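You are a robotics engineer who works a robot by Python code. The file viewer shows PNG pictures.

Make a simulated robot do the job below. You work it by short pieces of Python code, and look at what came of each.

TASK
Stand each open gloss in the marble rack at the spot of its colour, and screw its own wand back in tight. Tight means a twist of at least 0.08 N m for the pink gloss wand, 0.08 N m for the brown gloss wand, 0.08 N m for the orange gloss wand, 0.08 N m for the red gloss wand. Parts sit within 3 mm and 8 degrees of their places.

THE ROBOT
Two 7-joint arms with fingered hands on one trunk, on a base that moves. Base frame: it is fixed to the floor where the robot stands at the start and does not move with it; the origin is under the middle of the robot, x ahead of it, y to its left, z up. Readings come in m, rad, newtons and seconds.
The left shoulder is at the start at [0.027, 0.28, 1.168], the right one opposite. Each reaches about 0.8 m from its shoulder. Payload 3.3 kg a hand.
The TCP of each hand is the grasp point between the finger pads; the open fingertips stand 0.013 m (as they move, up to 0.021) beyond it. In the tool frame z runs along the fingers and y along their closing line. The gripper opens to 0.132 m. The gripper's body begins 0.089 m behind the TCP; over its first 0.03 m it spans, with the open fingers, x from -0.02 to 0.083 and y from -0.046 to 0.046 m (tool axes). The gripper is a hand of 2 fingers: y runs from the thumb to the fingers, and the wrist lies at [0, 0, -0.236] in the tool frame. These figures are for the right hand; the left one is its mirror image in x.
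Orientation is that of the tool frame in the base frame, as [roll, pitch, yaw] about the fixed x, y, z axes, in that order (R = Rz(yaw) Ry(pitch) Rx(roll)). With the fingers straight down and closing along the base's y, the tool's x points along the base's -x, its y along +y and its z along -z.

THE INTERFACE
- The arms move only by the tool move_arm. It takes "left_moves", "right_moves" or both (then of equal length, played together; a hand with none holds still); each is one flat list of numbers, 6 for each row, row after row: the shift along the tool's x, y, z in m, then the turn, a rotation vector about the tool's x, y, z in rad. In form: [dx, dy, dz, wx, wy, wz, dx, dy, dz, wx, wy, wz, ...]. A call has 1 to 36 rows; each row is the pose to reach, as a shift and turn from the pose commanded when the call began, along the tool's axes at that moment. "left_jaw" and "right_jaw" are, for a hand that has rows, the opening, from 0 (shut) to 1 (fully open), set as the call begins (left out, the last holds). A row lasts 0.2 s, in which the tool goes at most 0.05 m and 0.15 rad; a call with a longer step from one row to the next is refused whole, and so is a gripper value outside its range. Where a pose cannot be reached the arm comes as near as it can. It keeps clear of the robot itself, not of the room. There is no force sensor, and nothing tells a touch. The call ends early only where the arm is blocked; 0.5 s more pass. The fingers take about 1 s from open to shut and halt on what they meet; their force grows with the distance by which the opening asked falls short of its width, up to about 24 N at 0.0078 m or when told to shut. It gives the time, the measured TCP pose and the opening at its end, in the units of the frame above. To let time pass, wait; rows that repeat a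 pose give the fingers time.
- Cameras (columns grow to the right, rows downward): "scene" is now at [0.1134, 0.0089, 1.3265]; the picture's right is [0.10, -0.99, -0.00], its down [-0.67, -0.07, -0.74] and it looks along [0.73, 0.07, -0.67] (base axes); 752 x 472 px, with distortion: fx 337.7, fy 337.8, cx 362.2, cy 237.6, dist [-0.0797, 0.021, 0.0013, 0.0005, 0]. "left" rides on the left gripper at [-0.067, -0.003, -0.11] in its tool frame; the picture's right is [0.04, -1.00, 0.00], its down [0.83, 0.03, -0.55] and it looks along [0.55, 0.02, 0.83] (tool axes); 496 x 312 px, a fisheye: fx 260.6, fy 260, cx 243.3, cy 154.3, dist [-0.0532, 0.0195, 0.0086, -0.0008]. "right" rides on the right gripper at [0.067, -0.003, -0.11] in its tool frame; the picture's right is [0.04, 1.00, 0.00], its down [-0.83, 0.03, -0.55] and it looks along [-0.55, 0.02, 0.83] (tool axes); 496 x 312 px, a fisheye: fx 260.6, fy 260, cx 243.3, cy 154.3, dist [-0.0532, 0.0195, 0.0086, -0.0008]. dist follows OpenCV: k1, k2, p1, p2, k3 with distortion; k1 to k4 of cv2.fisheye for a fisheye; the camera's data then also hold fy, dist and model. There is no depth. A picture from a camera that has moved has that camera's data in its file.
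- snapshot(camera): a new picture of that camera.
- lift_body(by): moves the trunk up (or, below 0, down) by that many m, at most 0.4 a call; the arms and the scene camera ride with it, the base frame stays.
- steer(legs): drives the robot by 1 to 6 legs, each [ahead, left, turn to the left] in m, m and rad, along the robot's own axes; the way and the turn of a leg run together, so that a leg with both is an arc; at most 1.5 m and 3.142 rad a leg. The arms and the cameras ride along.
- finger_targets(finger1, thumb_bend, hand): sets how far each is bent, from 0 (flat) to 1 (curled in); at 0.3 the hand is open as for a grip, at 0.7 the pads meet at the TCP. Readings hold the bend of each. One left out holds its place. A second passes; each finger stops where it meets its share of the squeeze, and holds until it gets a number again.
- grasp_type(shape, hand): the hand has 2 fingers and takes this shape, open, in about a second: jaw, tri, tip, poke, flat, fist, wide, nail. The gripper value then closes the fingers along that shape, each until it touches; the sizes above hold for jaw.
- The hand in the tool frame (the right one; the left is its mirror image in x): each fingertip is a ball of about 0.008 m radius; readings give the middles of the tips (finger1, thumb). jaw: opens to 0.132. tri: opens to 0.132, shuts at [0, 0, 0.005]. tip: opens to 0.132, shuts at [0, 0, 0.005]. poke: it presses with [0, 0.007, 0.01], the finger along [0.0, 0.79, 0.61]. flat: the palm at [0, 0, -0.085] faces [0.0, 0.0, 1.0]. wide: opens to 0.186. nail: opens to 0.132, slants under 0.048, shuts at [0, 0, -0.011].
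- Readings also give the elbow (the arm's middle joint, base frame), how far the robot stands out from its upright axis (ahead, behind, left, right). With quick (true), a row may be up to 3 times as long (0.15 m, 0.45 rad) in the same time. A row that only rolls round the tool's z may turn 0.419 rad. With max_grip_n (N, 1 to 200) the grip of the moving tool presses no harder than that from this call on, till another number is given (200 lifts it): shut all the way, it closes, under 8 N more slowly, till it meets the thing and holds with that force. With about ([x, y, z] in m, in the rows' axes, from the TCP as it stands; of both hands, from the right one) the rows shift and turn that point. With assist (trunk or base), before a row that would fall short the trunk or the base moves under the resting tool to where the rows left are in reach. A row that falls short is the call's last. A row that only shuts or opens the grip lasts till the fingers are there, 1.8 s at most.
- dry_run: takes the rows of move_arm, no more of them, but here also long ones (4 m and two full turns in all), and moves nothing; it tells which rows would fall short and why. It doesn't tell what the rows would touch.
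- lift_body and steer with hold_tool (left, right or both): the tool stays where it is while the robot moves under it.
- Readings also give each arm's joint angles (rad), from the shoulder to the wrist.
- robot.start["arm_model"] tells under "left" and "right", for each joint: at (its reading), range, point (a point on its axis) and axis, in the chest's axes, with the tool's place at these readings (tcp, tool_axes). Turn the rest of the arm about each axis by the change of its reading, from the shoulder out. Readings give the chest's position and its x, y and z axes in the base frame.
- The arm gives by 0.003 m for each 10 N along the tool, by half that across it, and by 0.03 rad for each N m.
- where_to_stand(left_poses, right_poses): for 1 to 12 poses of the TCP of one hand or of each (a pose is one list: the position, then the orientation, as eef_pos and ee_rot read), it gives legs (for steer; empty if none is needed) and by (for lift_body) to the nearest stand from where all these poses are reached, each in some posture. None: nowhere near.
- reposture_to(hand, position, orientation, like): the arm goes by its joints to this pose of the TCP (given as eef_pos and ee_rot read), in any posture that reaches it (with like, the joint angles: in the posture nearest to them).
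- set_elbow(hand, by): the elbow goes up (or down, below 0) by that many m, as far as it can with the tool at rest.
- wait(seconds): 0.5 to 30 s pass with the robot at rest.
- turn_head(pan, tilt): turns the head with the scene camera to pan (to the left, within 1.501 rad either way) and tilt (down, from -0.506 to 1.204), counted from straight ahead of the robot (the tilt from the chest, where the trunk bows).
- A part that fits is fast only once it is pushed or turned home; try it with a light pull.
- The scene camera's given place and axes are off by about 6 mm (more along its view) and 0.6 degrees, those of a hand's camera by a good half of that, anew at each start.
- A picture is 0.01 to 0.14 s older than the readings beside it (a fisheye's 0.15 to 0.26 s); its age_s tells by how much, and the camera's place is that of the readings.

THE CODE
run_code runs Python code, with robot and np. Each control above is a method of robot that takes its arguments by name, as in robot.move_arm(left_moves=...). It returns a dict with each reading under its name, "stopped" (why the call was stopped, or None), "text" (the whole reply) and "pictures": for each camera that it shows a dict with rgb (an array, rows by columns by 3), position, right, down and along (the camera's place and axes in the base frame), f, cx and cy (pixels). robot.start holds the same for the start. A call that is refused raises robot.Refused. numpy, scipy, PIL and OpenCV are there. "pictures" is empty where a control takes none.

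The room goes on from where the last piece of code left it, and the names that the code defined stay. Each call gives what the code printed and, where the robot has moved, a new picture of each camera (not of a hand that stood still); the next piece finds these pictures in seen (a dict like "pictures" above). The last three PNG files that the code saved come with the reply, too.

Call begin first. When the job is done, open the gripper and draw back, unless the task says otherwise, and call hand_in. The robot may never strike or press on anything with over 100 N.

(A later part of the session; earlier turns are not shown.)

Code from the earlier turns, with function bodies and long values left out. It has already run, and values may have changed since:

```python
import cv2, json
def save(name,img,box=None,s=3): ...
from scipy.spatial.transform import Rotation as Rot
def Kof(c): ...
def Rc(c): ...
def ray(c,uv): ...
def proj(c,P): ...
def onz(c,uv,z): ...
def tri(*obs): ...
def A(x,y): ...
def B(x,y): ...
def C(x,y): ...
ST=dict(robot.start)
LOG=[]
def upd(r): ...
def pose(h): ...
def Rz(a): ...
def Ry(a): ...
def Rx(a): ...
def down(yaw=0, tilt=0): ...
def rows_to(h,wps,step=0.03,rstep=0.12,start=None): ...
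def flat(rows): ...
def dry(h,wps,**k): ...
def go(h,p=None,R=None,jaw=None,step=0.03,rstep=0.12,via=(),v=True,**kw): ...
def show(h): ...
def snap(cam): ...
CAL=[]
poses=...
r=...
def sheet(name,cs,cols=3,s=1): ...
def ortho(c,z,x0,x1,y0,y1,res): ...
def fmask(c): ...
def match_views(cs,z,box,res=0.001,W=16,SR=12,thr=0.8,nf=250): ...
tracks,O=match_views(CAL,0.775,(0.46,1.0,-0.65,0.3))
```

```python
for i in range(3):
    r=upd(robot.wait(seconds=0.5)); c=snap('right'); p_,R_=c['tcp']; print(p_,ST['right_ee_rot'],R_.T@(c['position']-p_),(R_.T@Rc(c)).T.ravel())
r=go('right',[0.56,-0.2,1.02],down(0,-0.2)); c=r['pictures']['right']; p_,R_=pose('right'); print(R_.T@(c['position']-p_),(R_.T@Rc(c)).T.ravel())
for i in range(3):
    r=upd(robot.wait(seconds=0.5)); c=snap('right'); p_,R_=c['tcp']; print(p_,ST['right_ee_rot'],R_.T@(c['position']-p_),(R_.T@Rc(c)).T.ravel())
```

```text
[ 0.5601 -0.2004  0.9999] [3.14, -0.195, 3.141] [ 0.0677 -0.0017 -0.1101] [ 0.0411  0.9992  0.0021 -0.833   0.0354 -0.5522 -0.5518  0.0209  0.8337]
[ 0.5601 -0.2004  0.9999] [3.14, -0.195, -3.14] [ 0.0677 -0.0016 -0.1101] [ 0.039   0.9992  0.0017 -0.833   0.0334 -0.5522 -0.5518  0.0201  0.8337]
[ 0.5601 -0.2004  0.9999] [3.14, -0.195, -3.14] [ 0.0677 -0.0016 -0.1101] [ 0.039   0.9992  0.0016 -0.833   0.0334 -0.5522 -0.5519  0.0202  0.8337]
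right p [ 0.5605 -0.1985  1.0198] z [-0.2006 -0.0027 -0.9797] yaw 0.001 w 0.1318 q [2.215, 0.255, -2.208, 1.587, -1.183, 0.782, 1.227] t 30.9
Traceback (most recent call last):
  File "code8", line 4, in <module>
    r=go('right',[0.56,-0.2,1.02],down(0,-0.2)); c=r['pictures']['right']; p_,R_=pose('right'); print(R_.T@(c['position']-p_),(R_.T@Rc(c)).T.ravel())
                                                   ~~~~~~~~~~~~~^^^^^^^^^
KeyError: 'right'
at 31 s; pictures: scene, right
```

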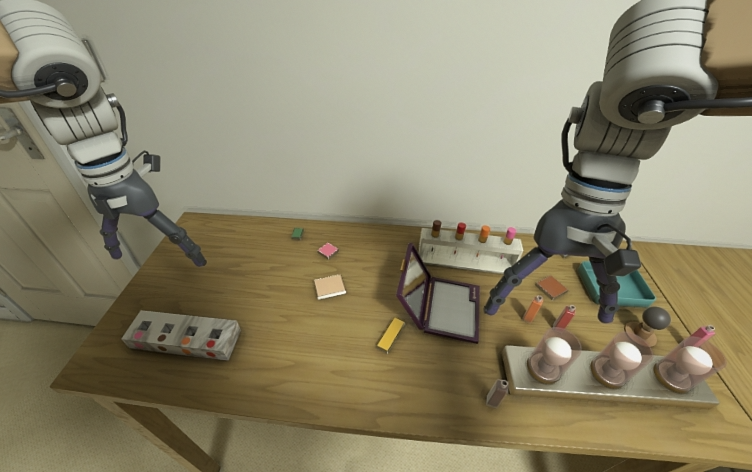

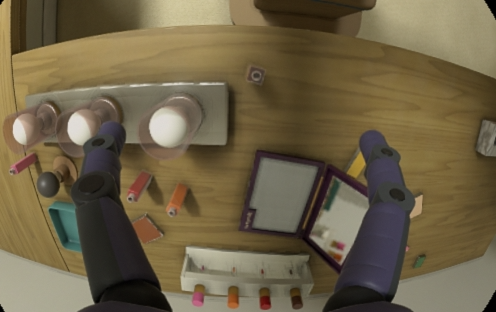

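```python
from scipy.sparse import lil_matrix
def projq(c,q):
    r=np.hypot(q[:,0],q[:,1]); t=np.arctan2(r,q[:,2]); k=c['dist']
    td=t*(1+k[0]*t**2+k[1]*t**4+k[2]*t**6+k[3]*t**8); r=np.maximum(r,1e-12)
    return np.stack([c['f']*td*q[:,0]/r+c['cx'],c['fy']*td*q[:,1]/r+c['cy']],1)
def BA(cs,tracks,z0,sp=0.0006,sr=0.002,he0=np.zeros(6),fit_he=True,iters=12,zprior=None):
    # Gauss-Newton with Schur; camera_i = given_i * HE * delta_i
    n=len(cs); obs=np.array([(k,o[0],o[1],o[2]) for k,t in enumerate(tracks) for o in t]); ti=obs[:,0].astype(int); ci=obs[:,1].astype(int); uv=obs[:,2:]
    P=np.array([onz(cs[t[0][0]],t[0][1:],z0) for t in tracks])
    R0=np.array([Rc(c) for c in cs]);p0=np.array([c['position'] for c in cs])
    x=np.concatenate([he0,np.zeros(6*n)])
    def cams(x):
        he=x[:6];d=x[6:].reshape(n,6)
        return p0+np.einsum('nij,nj->ni',R0,he[:3]+d[:,:3]), R0@Rot.from_rotvec(he[3:]+d[:,3:]).as_matrix()
    def res(x,P):
        pp,RR=cams(x); return projq(cs[0],np.einsum('ni,nij->nj',P[ti]-pp[ci],RR[ci]))-uv
    Wp=np.concatenate([1/np.array([0.005]*3+[0.01]*3)*(1 if fit_he else 1e4),np.tile(1/np.array([sp]*3+[sr]*3),n)])**2
    xp=x.copy()
    for it in range(iters):
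        r=res(x,P); e=np.linalg.norm(r,axis=1); sc=0.25 if it>3 else 1.0; w=1/(1+(e/sc)**2)/0.5**2
        JP=np.stack([(res(x,P+np.eye(3)[k]*1e-6)-r)/1e-6 for k in range(3)],2)
        Jh=np.stack([(res(x+np.eye(len(x))[k]*1e-6,P)-r)/1e-6 for k in range(6)],2)
        Jx=np.zeros((len(r),2,len(x)));Jx[:,:,:6]=Jh
        for k in range(6): Jx[np.arange(len(r)),:,6+6*ci+k]=Jh[:,:,k]
        U=np.einsum('n,nai,naj->ij',w,Jx,Jx,optimize=True)+np.diag(Wp); gx=np.einsum('n,nai,na->i',w,Jx,r)+Wp*(x-xp)
        V=np.zeros((len(P),3,3));np.add.at(V,ti,np.einsum('n,nai,naj->nij',w,JP,JP));V+=np.eye(3)*1
        Wm=np.zeros((len(P),len(x),3));np.add.at(Wm,ti,np.einsum('n,nai,naj->nij',w,Jx,JP))
        gp=np.zeros((len(P),3));np.add.at(gp,ti,np.einsum('n,nai,na->ni',w,JP,r))
        Vi=np.linalg.inv(V);Y=Wm@Vi
        Sx=U-np.einsum('nik,njk->ij',Y,Wm,optimize=True)
        dx=-np.linalg.solve(Sx,gx-np.einsum('nik,nk->i',Y,gp))
        dP=-np.einsum('nij,nj->ni',Vi,gp+np.einsum('nik,i->nk',Wm,dx)); x=x+dx;P=P+dP
    e=np.linalg.norm(res(x,P),axis=1)
    return dict(x=x,P=P,e=e,cams=cams(x),cov=np.linalg.inv(Sx),ti=ti)
ba=BA(CAL,tracks,0.775)
print('med err',np.median(ba['e']),'he',ba['x'][:6],np.sqrt(np.diag(ba['cov']))[:6]); print(ba['x'][6:].reshape(-1,6)*1000)
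print(np.histogram(ba['P'][:,2],bins=np.arange(0.76,0.80,0.002)))
for c,pp,RR in zip(CAL,*ba['cams']):
    p_,R_=c['tcp']; print(R_.T@(pp-p_)*1000,Rot.from_matrix(R_.T@RR).as_rotvec())
```

```text
med err 0.14422684250216342 he [-0.0006  0.0002 -0.0009 -0.0007  0.0033  0.0076] [0.0004 0.0009 0.0014 0.0011 0.0018 0.0026]
[[-0.0234 -0.315  -0.2536  1.1493 -1.0294 -0.4666]
 [-0.0156  0.7732 -0.0198 -0.9335  1.3939 -2.1572]
 [ 0.2228  0.3652 -1.3094 -0.4987  0.1534 -0.2562]
 [ 0.4256 -0.024  -0.0426 -0.8043  0.2043  2.8902]
 [ 0.1515 -0.3022  0.9935  1.1477 -2.0509  1.1421]
 [-0.2669 -0.3414 -0.0189 -1.6656  0.846  -0.8972]
 [ 0.3722 -0.1389 -0.1569  0.3006  0.3723 -0.1987]
 [ 0.2143 -0.5212  0.3788  0.8375  0.7432  1.1704]
 [-0.3358  0.1064  0.1847  0.7019  0.0762 -1.2801]
 [-0.7539  0.4009  0.2311 -0.2622 -0.5772  0.3566]]
(array([  0,   0,   1,   0,   0,   0,   4,  13,  65,  98,  69,  85, 105,  86,  35,  23,  20,  37,  41,  20]), array([0.76 , 0.762, 0.764, 0.766, 0.768, 0.77 , 0.772, 0.774, 0.776, 0.778, 0.78 , 0.782, 0.784, 0.786, 0.788, 0.79 , 0.792, 0.794, 0.796, 0.798,
       0.8  ]))
[  67.5194   -2.5087 -111.7764] [-0.4697 -0.4436  1.4881]
[  68.8287   -2.1252 -112.2503] [-0.472  -0.4431  1.4917]
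[  66.8492   -1.2289 -111.3982] [-0.4729 -0.4482  1.489 ]
[  69.1633   -0.8794 -111.9205] [-0.4691 -0.4447  1.4875]
[  69.1259   -5.1369 -111.7767] [-0.4691 -0.4438  1.4892]
[  68.225    -5.0462 -111.5404] [-0.4716 -0.441   1.487 ]
[  67.1476   -5.0758 -111.2098] [-0.4698 -0.4415  1.4882]
[  67.9146   -3.2872 -111.5916] [-0.473  -0.4422  1.4913]
[  68.7984   -2.7067 -111.3343] [-0.4668 -0.4462  1.489 ]
[  67.4412   -2.9382 -111.0929] [-0.4685 -0.4454  1.4905]
at 31 s; pictures: none, as the robot has not moved
```

```python
for sp,sr in [(1e-6,1e-6),(0.0001,0.0003),(0.0003,0.001),(0.001,0.003)]:
    b=BA(CAL,tracks,0.775,sp,sr); Pz=b['P'][:,2]; m=(Pz>0.77)&(Pz<0.788)
    print(sp,sr,'med',np.median(b['e']).round(3),'he',b['x'][:6]*1000,np.sqrt(np.diag(b['cov']))[:6]*1000,'rms',b['x'][6:].reshape(-1,6).std(0)*1000)
import matplotlib; matplotlib.use('Agg'); import matplotlib.pyplot as plt
b=BA(CAL,tracks,0.775,0.0003,0.001)
plt.figure(figsize=(14,8)); plt.scatter(-b['P'][:,1],b['P'][:,0],c=b['P'][:,2],vmin=0.772,vmax=0.79,cmap='jet'); plt.colorbar(); plt.axis('equal'); plt.savefig('a.png')
```

```text
1e-06 1e-06 med 0.389 he [-0.503   0.5182 -0.9679 -0.0551  1.957   8.9108] [0.1772 0.205  0.1512 0.4003 0.4202 0.2941] rms [0. 0. 0. 0. 0. 0.]
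0.0001 0.0003 med 0.174 he [-0.7964  0.4366 -0.4208 -0.3741  3.5368  6.9027] [0.1752 0.2689 0.3554 0.4076 0.4978 0.5941] rms [0.1546 0.2019 0.0799 0.7696 0.6219 0.4889]
0.0003 0.001 med 0.151 he [-0.4989  0.489  -1.0201 -0.5562  3.0277  7.1722] [0.2683 0.557  0.8297 0.6793 1.0265 1.5032] rms [0.2289 0.2637 0.3442 0.95   0.8647 1.2577]
0.001 0.003 med 0.143 he [-0.76   -0.1001 -0.5579 -0.9568  3.7921  7.0844] [0.6207 1.3463 2.013  1.5357 2.5044 3.7135] rms [0.4383 0.4979 0.6722 0.906  1.0058 1.305 ]
Traceback (most recent call last):
  File "code10", line 5, in <module>
    import matplotlib; matplotlib.use('Agg'); import matplotlib.pyplot as plt
    ^^^^^^^^^^^^^^^^^
ModuleNotFoundError: No module named 'matplotlib'
at 31 s; pictures: none, as the robot has not moved
```

```python
b=BA(CAL,tracks,0.775,0.0003,0.001)
HE={'right':b['x'][:6].copy(),'left':np.zeros(6)}
P=b['P']; 
for x0,x1,y0,y1 in [(0.48,0.6,-0.17,0.1),(0.48,0.64,0.1,0.3),(0.66,0.9,0.12,0.3),(0.48,0.53,-0.6,-0.22),(0.64,0.8,-0.28,-0.2),(0.64,0.8,-0.48,-0.37)]:
    m=(P[:,0]>x0)&(P[:,0]<x1)&(P[:,1]>y0)&(P[:,1]<y1); print((x0,x1,y0,y1),m.sum(),np.percentile(P[m,2],[25,50,75]) if m.sum() else '')
def fix(c):
    d=dict(c); he=HE[c['cam']]; R=Rc(c); d['position']=c['position']+R@he[:3]; R=R@Rot.from_rotvec(he[3:]).as_matrix()
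    d['right'],d['down'],d['along']=R.T; d['raw']=c; return d
CF=[]
for c,pp,RR in zip(CAL,*b['cams']):
    d=dict(c); d['position']=pp; d['right'],d['down'],d['along']=RR.T; CF.append(d)
def crop(c,P,w=30,s=6,marks=(),h=None):
    uv=proj(c,P) if len(P)==3 else np.array(P); h=h or w
    x0,y0=int(round(uv[0]))-w,int(round(uv[1]))-h
    M=np.array([[s,0,-(x0-0.5)*s-0.5],[0,s,-(y0-0.5)*s-0.5]],float)
    im=cv2.warpAffine(c['rgb'],M,(2*w*s,2*h*s),flags=cv2.INTER_CUBIC)
    f=lambda q:(int(round(((q[0]-x0+0.5)*s-0.5)*16)),int(round(((q[1]-y0+0.5)*s-0.5)*16)))
    for m in marks:
        m=np.array(m,float)
        if m.ndim==1: cv2.circle(im,f(proj(c,m) if len(m)==3 else m),32,(0,255,0),-1,cv2.LINE_AA,4)
        else:
            q=proj(c,m)
            for i in range(len(q)-1): cv2.line(im,f(q[i]),f(q[i+1]),(0,255,255),1,cv2.LINE_AA,4)
    for t in range((x0//10+1)*10,x0+2*w,10):
        X=int((t-x0+0.5)*s); cv2.line(im,(X,0),(X,5),(255,255,255),1); 
        if t%20==0 or s>=6: cv2.putText(im,str(t),(X-12,16),0,0.35,(255,255,255),1)
    for t in range((y0//10+1)*10,y0+2*h,10):
        Y=int((t-y0+0.5)*s); cv2.line(im,(0,Y),(5,Y),(255,255,255),1); 
        if t%20==0 or s>=6: cv2.putText(im,str(t),(6,Y+4),0,0.35,(255,255,255),1)
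    return im
G={'brown':[0.534,-0.187,0.86],'orange':[0.712,-0.292,0.86],'red':[0.69,-0.345,0.86],'pink':[0.686,-0.617,0.86]}
sheet('a.png',[crop(CF[i],G[n],24,6,[G[n]]) for n,ids in [('brown',[0,3,4,6,7]),('orange',[0,3,4,6,8]),('red',[1,3,4,6,8]),('pink',[0,4,6,8,9])] for i in ids],5)
```

```text
(0.48, 0.6, -0.17, 0.1) 21 [0.7786 0.7804 0.7836]
(0.48, 0.64, 0.1, 0.3) 5 [0.7778 0.7778 0.778 ]
(0.66, 0.9, 0.12, 0.3) 58 [0.7806 0.7858 0.7872]
(0.48, 0.53, -0.6, -0.22) 2 [0.7776 0.7777 0.7777]
(0.64, 0.8, -0.28, -0.2) 64 [0.7787 0.7804 0.7824]
(0.64, 0.8, -0.48, -0.37) 15 [0.7823 0.7841 0.7963]
at 31 s; pictures: a.png
```

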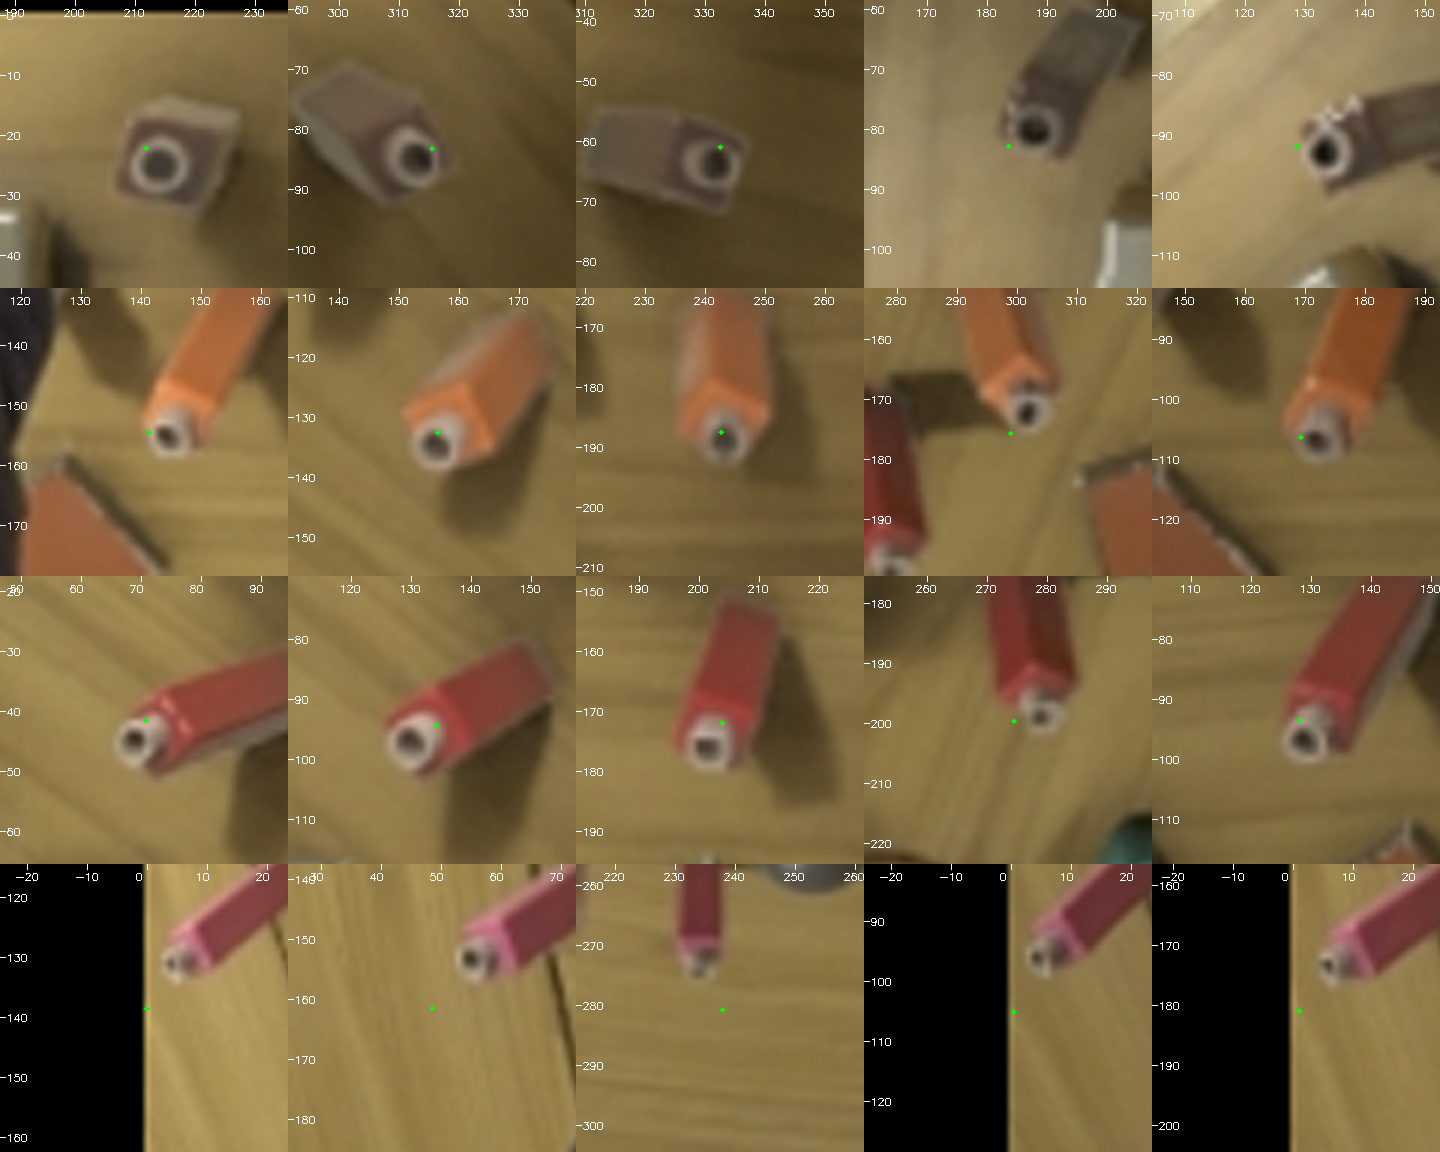

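```python
def cpx(c,P,X,Y,w=24,s=6,h=None):
    h=h or w
    uv=proj(c,P) if len(P)==3 else P; x0,y0=int(round(uv[0]))-w,int(round(uv[1]))-h
    return (x0-0.5+((X%(2*w*s))+0.5)/s, y0-0.5+((Y%(2*h*s))+0.5)/s)
obs={'brown':([0,3,4,6,7],[(158,166),(415,158),(715,164),(1034,131),(1324,152)]),
'orange':([0,3,4,6,8],[(167,437),(437,444),(724,441),(1027,412),(1317,440)]),
'red':([1,3,4,6,8],[(135,740),(410,741),(708,747),(1041,716),(1303,739)]),
'pink':([0,4,6,8,9],[(172,964),(471,959),(698,967),(1040,958),(1329,966)])}
G2={}
for n,(ids,px) in obs.items():
    Pn,e=tri(*[(CF[i],cpx(CF[i],G[n],*q)) for i,q in zip(ids,px)]); G2[n]=Pn; print(n,Pn,e)
ZT=0.778
def sq(c,a,yaw,z): return np.array([[c[0],c[1],z]+Rz(yaw)@np.array([sx*a/2,sy*a/2,0]) for sx,sy in [(1,1),(1,-1),(-1,-1),(-1,1),(1,1)]])
def circ(c,r,z): t=np.linspace(0,2*np.pi,25); return np.stack([c[0]+r*np.cos(t),c[1]+r*np.sin(t),np.full(25,z)],1)
rows=[]
for n,(ids,px) in obs.items():
    for i in ids:
        g=G2[n]; im=ortho(CF[i],g[2]-0.010,g[0]-0.024,g[0]+0.024,g[1]-0.024,g[1]+0.024,0.048/288.)[0][:288,:288].copy(); cv2.circle(im,(144,144),2,(0,255,0),-1); rows.append(im)
sheet('a.png',rows,5)
```

```text
brown [ 0.5378 -0.1855  0.8532] [array([-0.1, -0.3]), array([-0. ,  0.4]), array([-0.1, -0.1]), array([-0. ,  0.1]), array([0.1, 0.1])]
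orange [ 0.7181 -0.2907  0.8525] [array([ 0. , -0.2]), array([-0.1, -0.1]), array([ 0.2, -0.4]), array([0.4, 0.3]), array([0.1, 0. ])]
red [ 0.7002 -0.3496  0.8517] [array([-0., -0.]), array([ 0.1, -0.1]), array([ 0. , -0.2]), array([0.2, 0.1]), array([0.1, 0.1])]
pink [ 0.675  -0.6052  0.8499] [array([ 0.1, -0.3]), array([ 0.1, -0. ]), array([0.4, 0.7]), array([-0. , -0.2]), array([ 0.3, -0.3])]
at 31 s; pictures: a.png
```

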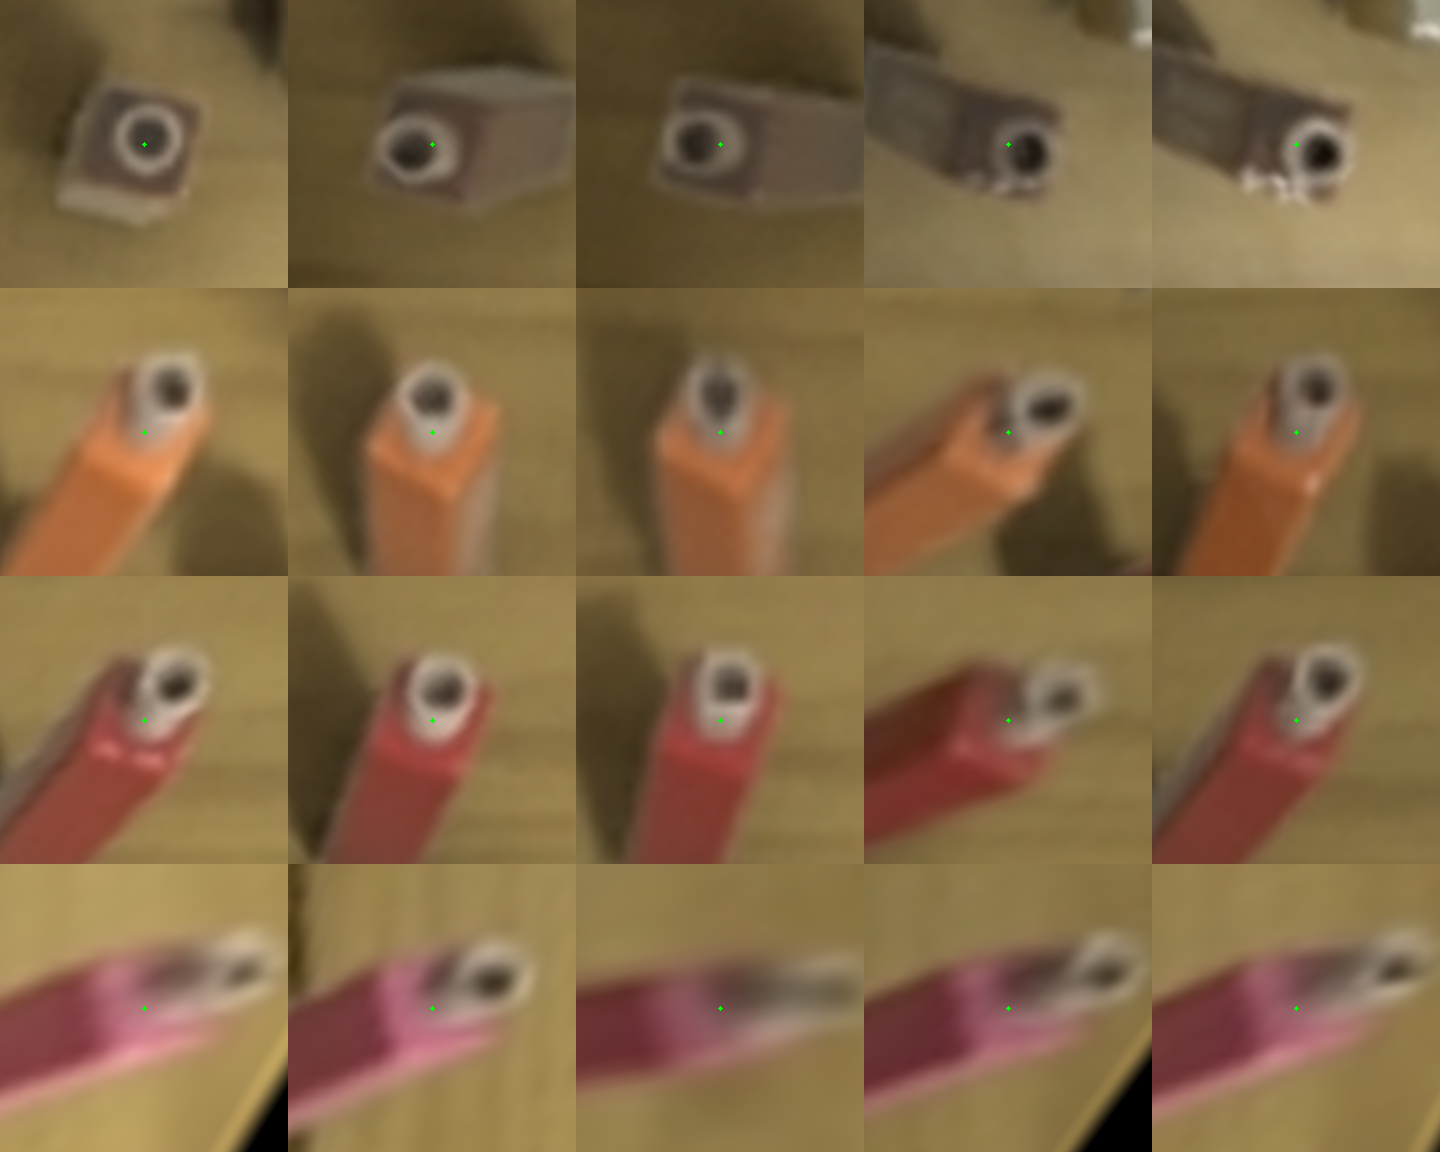

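```python
def look(h,w=0.5):
    upd(robot.wait(seconds=w)); return snap(h)
CALL=[]
for a,b_,c in [([0.62,0.39,0.96],0,0),([0.60,0.39,0.92],0,0),([0.60,0.36,0.94],0.8,0),([0.60,0.36,0.94],1.57,0.0),([0.60,0.34,0.96],2.3,0),([0.58,0.39,0.94],3.14,0),([0.62,0.30,1.0],3.14,0.15),([0.58,0.42,0.92],3.8,0),([0.59,0.39,0.90],3.14,0)]:
    go('left',a,down(b_,c)); CALL.append(look('left'))
sheet('a.png',CALL)
```

```text
left p [0.6207 0.3911 0.9595] z [ 0.002   0.0004 -1.    ] yaw 0.001 w 0.1319 q [2.103, 0.689, -2.313, 1.477, -1.206, 0.417, -2.421] t 31.9
left p [0.5987 0.3876 0.9207] z [ 0.004   0.0004 -1.    ] yaw 0.001 w 0.1319 q [2.037, 0.759, -2.299, 1.606, -1.145, 0.297, -2.346] t 33.1
left p [0.6019 0.3623 0.9396] z [-0.0003 -0.0011 -1.    ] yaw 0.802 w 0.1319 q [1.993, 0.738, -2.128, 1.602, -1.281, 0.284, -1.518] t 35.4
left p [0.6008 0.3595 0.9408] z [-0.0006  0.006  -1.    ] yaw 1.576 w 0.1319 q [1.983, 0.74, -2.105, 1.616, -1.297, 0.267, -0.73] t 37.8
left p [0.5989 0.3402 0.9597] z [-0.0023 -0.0074 -1.    ] yaw 2.296 w 0.1319 q [2.051, 0.696, -2.129, 1.649, -1.29, 0.328, 0.056] t 40.3
left p [0.5798 0.392  0.9404] z [-0.001   0.0006 -1.    ] yaw -3.140 w 0.1319 q [2.035, 0.85, -2.152, 1.686, -1.3, 0.255, 0.789] t 42.8
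left p [0.6195 0.2963 0.9996] z [-0.1465  0.0017 -0.9892] yaw 3.140 w 0.1319 q [2.103, 0.356, -2.295, 1.283, -1.321, 0.709, 0.789] t 45.0
left p [0.5816 0.4216 0.9197] z [-0.0008  0.0027 -1.    ] yaw -2.481 w 0.1319 q [2.032, 0.88, -2.258, 1.621, -1.218, 0.253, 1.353] t 47.8
left p [0.5898 0.3907 0.901 ] z [-0.002   0.0006 -1.    ] yaw -3.141 w 0.1319 q [1.932, 0.815, -2.189, 1.62, -1.196, 0.211, 0.773] t 49.9
at 50 s; pictures: scene, left, a.png
```

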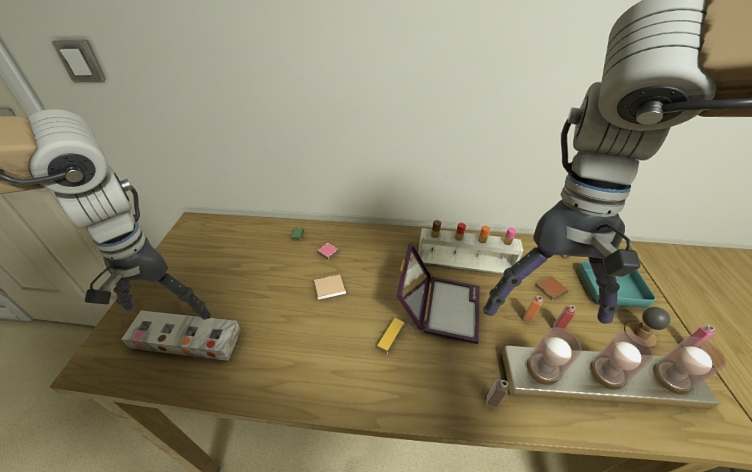

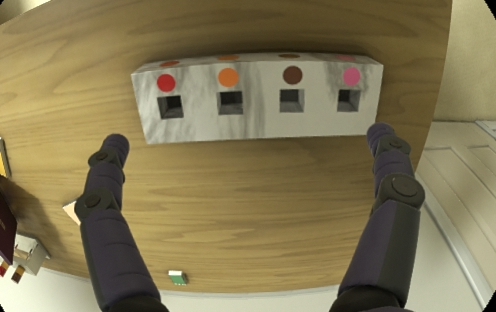

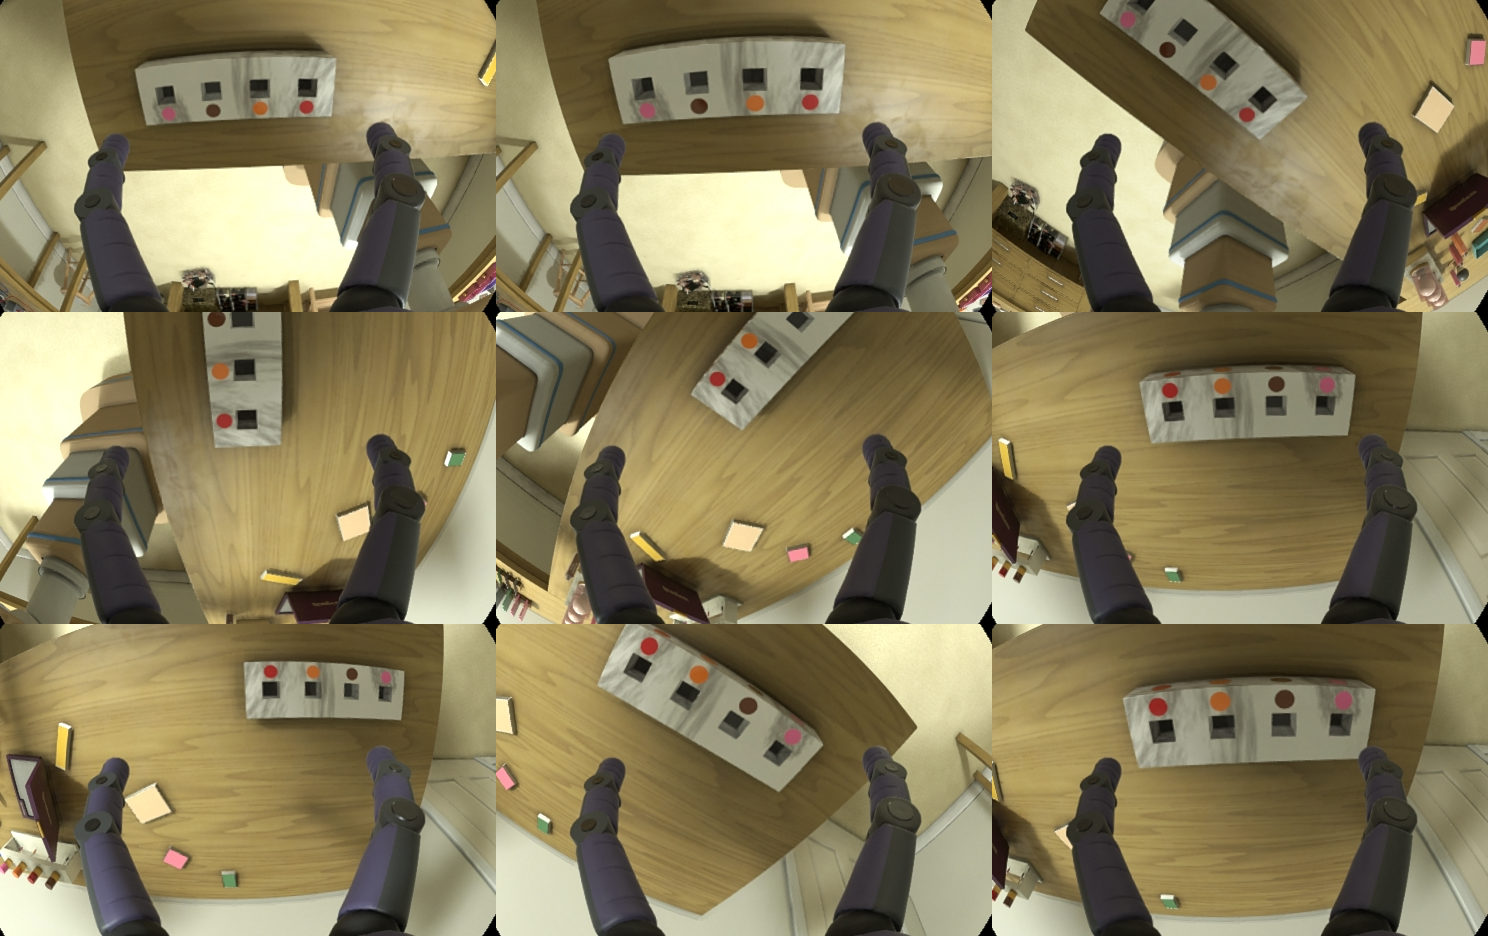

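```python
t1,_=match_views(CALL,0.778,(0.46,0.98,0.0,0.62),thr=0.75)
t2,_=match_views(CALL,0.812,(0.53,0.67,0.25,0.53),res=0.0005,W=14,SR=16,nf=80)
print(len(t1),len(t2))
bl=BA(CALL,t1+t2,0.79,0.0003,0.001)
print(np.median(bl['e']),bl['x'][:6]*1000,np.sqrt(np.diag(bl['cov']))[:6]*1000); print(bl['x'][6:].reshape(-1,6)*1000)
print(np.percentile(bl['P'][:len(t1),2],[10,25,50,75,90]),np.percentile(bl['P'][len(t1):,2],[10,25,50,75,90]))
HE['left']=bl['x'][:6].copy()
CFL=[]
for c,pp,RR in zip(CALL,*bl['cams']):
    d=dict(c); d['position']=pp; d['right'],d['down'],d['along']=RR.T; CFL.append(d)
ZR=np.median(bl['P'][len(t1):,2])
sheet('a.png',[ortho(CFL[i],ZR,0.55,0.65,0.27,0.52,0.0002)[0] for i in (1,8)],1)
```

```text
264 428
0.13715127350823378 [-1.1923 -0.8892  1.1388 -1.273  -3.8251  6.1359] [0.2837 1.6932 2.6213 0.9218 2.177  3.3112]
[[-0.2226 -0.2108 -0.5201  0.7109 -0.2715 -0.0734]
 [ 0.8166 -0.0636  0.7013 -0.2532  1.3349  0.9751]
 [-0.3976  0.1276 -0.5416  0.2662 -0.3021 -1.8907]
 [-0.7285 -0.2431 -0.2814  0.6126 -1.3422 -0.2568]
 [ 0.2279  0.3875  0.8277 -1.0782 -0.0138  0.6817]
 [ 0.6529  0.1422  0.2079 -1.0537  1.8149  0.3522]
 [-0.17   -0.041   0.0286  0.1337 -0.7457 -0.2649]
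 [-0.2197 -0.3167  0.2119  1.3263 -0.5575  0.3124]
 [ 0.0368  0.2148 -0.6303 -0.6774  0.0448  0.2257]]
[0.7798 0.7845 0.8115 0.8144 0.8154] [0.804  0.813  0.8151 0.8156 0.8158]
at 50 s; pictures: a.png
```

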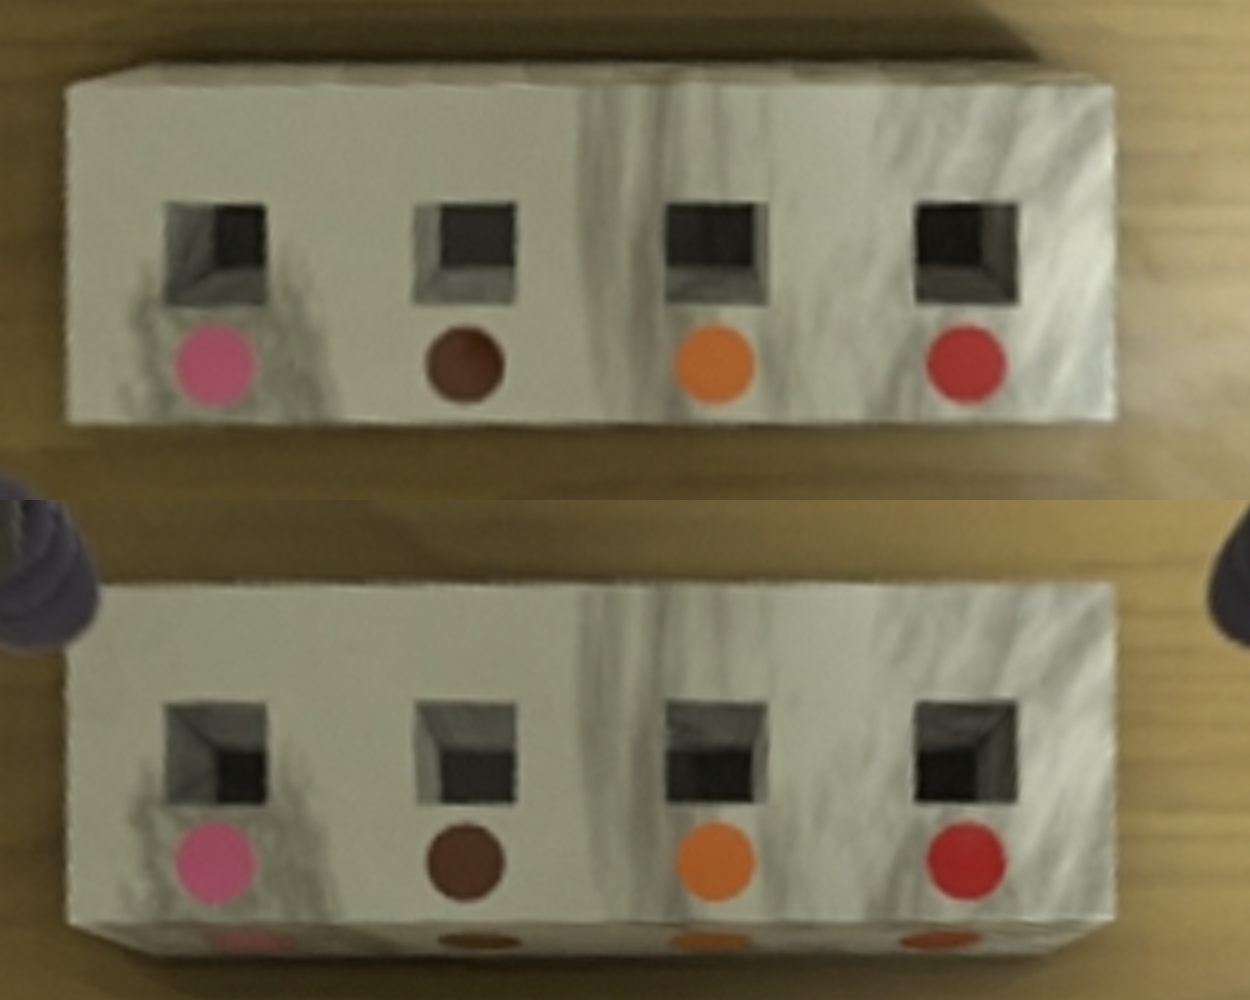

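```python
HOLE={'pink':np.array([0.5994,0.4768,0.815]),'brown':np.array([0.5994,0.4268,0.815]),'orange':np.array([0.5994,0.3766,0.815]),'red':np.array([0.5994,0.3266,0.815])}
go('left',[0.58,0.33,1.0],down(3.14))
print(dry('right',[([0.56,-0.05,1.02],down(1.57))]))
go('right',[0.56,-0.05,1.02],down(1.57),jaw=0.018/0.132); 
print(ST['right_fingertips'],ST['right_bend'])
print(dry('left',[([0.56,0.25,1.0],down(1.57)),([0.56,0.13,1.0],down(1.57,-0.6))]))
```

```text
left p [0.5782 0.3282 0.9996] z [ 0.005  -0.0016 -1.    ] yaw 3.140 w 0.1319 q [2.199, 0.702, -2.152, 1.789, -1.307, 0.398, 1.009] t 51.7
every row is in reach
right fingertips at the last pose, as now bent (base frame): [[0.485, -0.05, 1.016], [0.633, -0.051, 1.016]]
right p [ 0.5579 -0.0489  1.0188] z [-0.0026  0.     -1.    ] yaw 1.571 w 0.019 q [2.318, -0.119, -2.192, 1.587, -0.833, 0.709, 0.176] t 55.0
[[-0.0001, 0.0174, 0.0055], [-0.0006, -0.0177, 0.0048]] [0.65, 0.64]
every row is in reach
left fingertips at the last pose, as now bent (base frame): [[0.486, 0.128, 0.996], [0.635, 0.128, 0.996]]
at 55 s; pictures: scene, right, left
```

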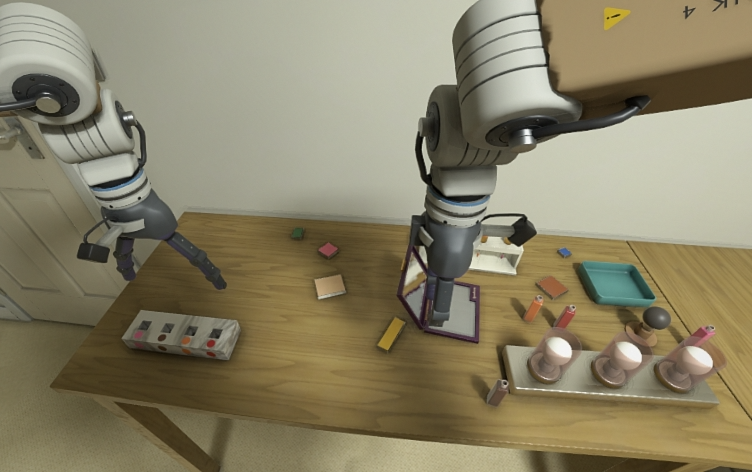

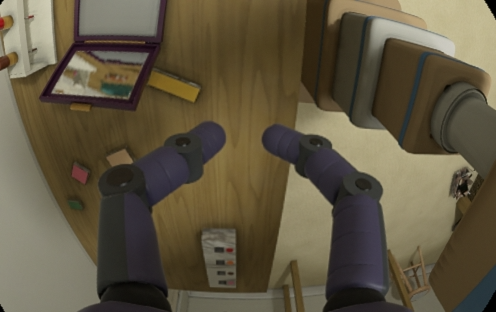

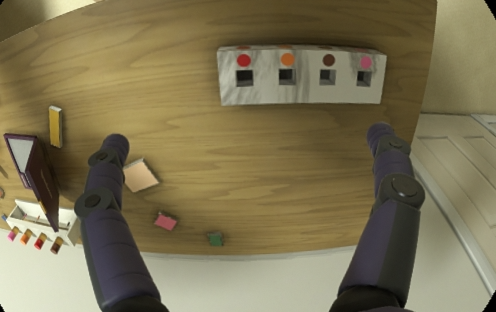

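```python
go('left',[0.56,0.22,1.0],down(1.57))
print(dry('left',[([0.56,0.12,0.98],down(1.57,-0.7))]))
go('left',[0.56,0.12,0.98],down(1.57,-0.7)); cl=fix(look('left')); cr=fix(snap('right'))
MOUNT={}
for h in('right','left'):
    cs=[c for c in LOG if c['cam']==h]
    t=np.array([c['tcp'][1].T@(c['position']-c['tcp'][0]) for c in cs]); rr=Rot.from_matrix(np.array([c['tcp'][1].T@Rc(c) for c in cs]))
    MOUNT[h]=(t.mean(0),rr.mean().as_matrix()); print(h,t.mean(0),t.std(0),rr.mean().as_matrix().T.ravel(),(rr*rr.mean().inv()).as_rotvec().std(0))
def tpose(c):
    c=c.get('raw',c); t,M=MOUNT[c['cam']]; R=Rc(c)@M.T; return c['position']-R@t,R
def planeview(c,o,ex,ey,xr,yr,res,grid=0.01):
    xs=np.arange(xr[0],xr[1],res); ys=np.arange(yr[0],yr[1],res); X,Y=np.meshgrid(xs,ys)
    uv=proj(c,o+X.ravel()[:,None]*ex+Y.ravel()[:,None]*ey).astype(np.float32)
    im=cv2.remap(c['rgb'],uv[:,0].reshape(X.shape),uv[:,1].reshape(X.shape),cv2.INTER_CUBIC)
    if grid:
        for gx in np.arange(np.ceil(xr[0]/grid),xr[1]/grid):
            for gy in np.arange(np.ceil(yr[0]/grid),yr[1]/grid):
                cv2.circle(im,(int(round((gx*grid-xr[0])/res)),int(round((gy*grid-yr[0])/res))),1 if (gx or gy) else 2,(255,0,0) if (gx==0 or gy==0) else (0,255,0),-1)
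    return im
pt,Rt=tpose(cr)
save('a.png',planeview(cl,pt,Rt[:,1],Rt[:,2],(-0.09,0.09),(-0.11,0.03),0.0002),None,1)
save('b.png',planeview(cr,pt,Rt[:,1],Rt[:,2],(-0.09,0.09),(-0.11,0.03),0.0002),None,1)
```

```text
left p [0.5607 0.2219 1.0012] z [ 0.0006  0.001  -1.    ] yaw 1.568 w 0.1319 q [2.227, 0.428, -2.142, 1.892, -1.131, 0.452, -0.176] t 58.3
every row is in reach
left fingertips at the last pose, as now bent (base frame): [[0.486, 0.116, 0.975], [0.635, 0.116, 0.975]]
left p [0.5593 0.1196 0.9794] z [-0.0011 -0.6388 -0.7693] yaw 1.571 w 0.1319 q [1.887, 0.777, -2.004, 1.953, -0.618, 0.353, -0.265] t 59.8
right [ 0.0677 -0.0022 -0.1107] [0.0009 0.0013 0.0008] [ 0.0403  0.9992  0.0008 -0.8327  0.034  -0.5527 -0.5523  0.0216  0.8334] [0.0017 0.0014 0.0021]
left [-0.0668 -0.0026 -0.11  ] [0.0008 0.0011 0.0007] [ 0.0412 -0.9992 -0.0006  0.8326  0.0346 -0.5529  0.5524  0.0223  0.8333] [0.0007 0.0014 0.0014]
at 60 s; pictures: scene, left, a.png, b.png
```

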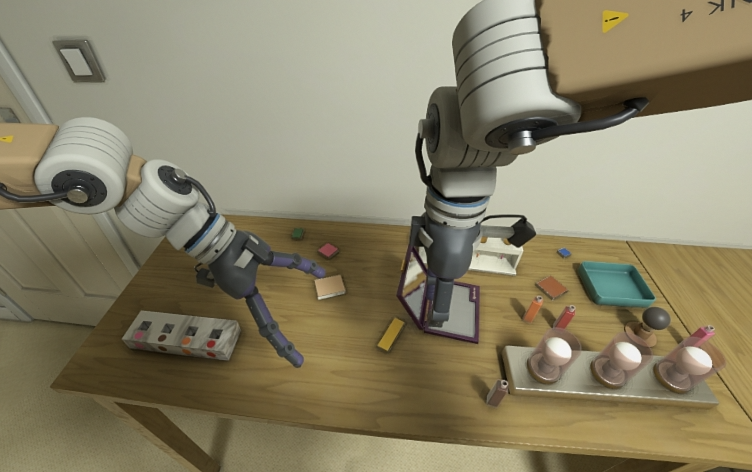

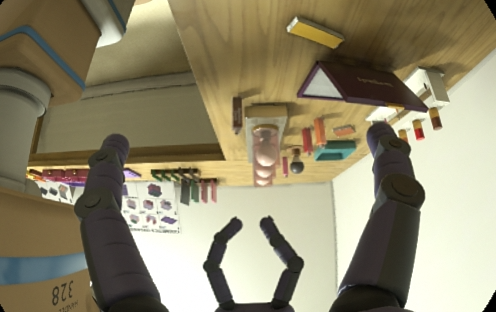

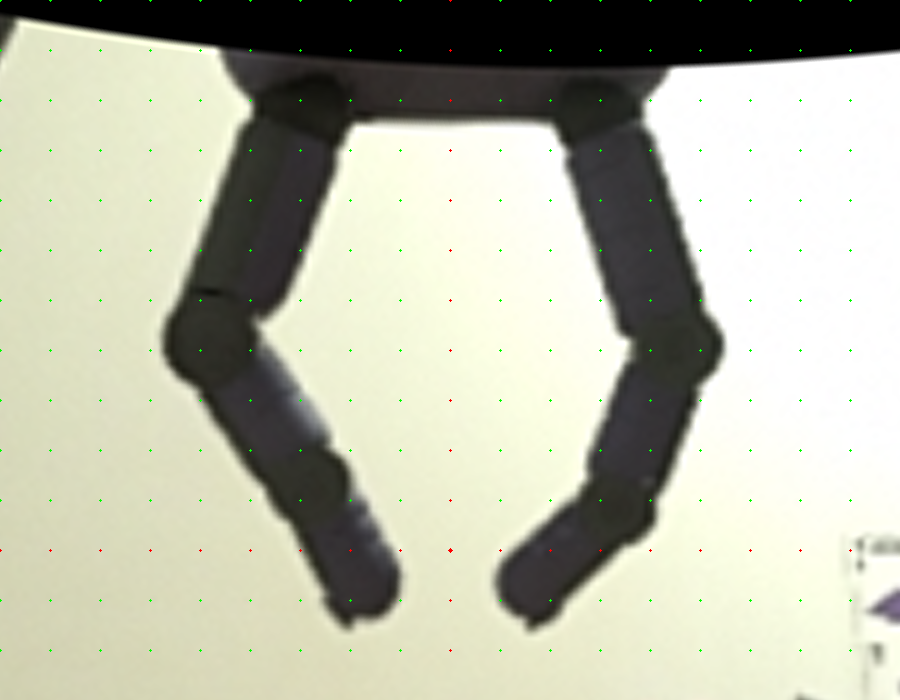

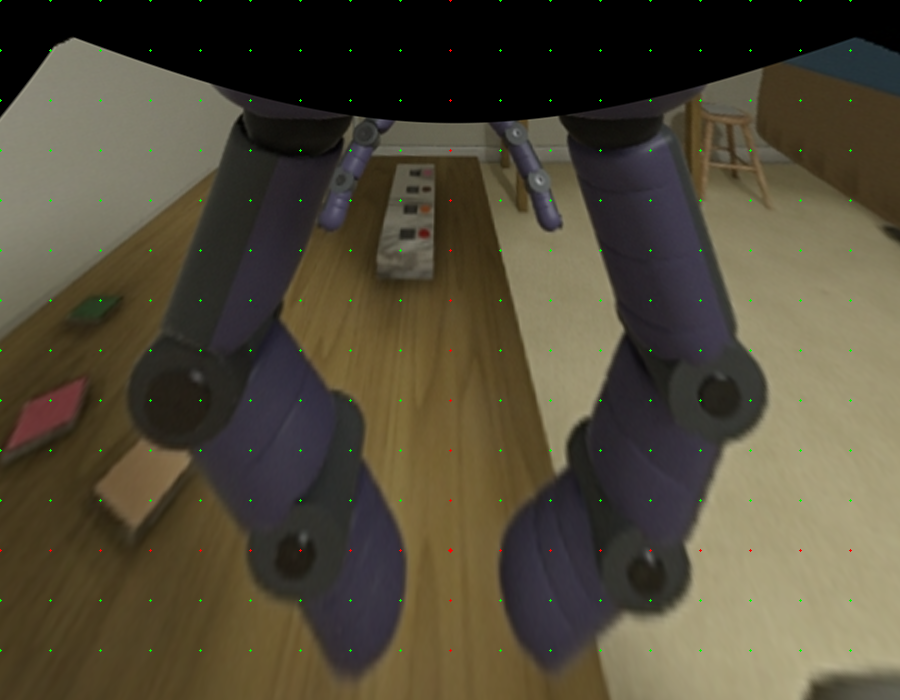

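```python
go('left',[0.56,0.28,1.04],down(1.57))
save('a.png',np.vstack([np.hstack([ortho(CF[i],z,0.50,0.80,-0.66,-0.16,0.0007)[0] for i in (4,6)]) for z in (0.90,0.92)]),None,1)
save('b.png',cl['rgb'][::-1,::-1].copy(),(130,110,290,240),7)
```

```text
left p [0.5608 0.2805 1.0371] z [ 0.0016 -0.012  -0.9999] yaw 1.574 w 0.1319 q [2.356, 0.583, -2.208, 1.89, -1.203, 0.534, -0.36] t 62.0
at 62 s; pictures: scene, left, a.png, b.png
```

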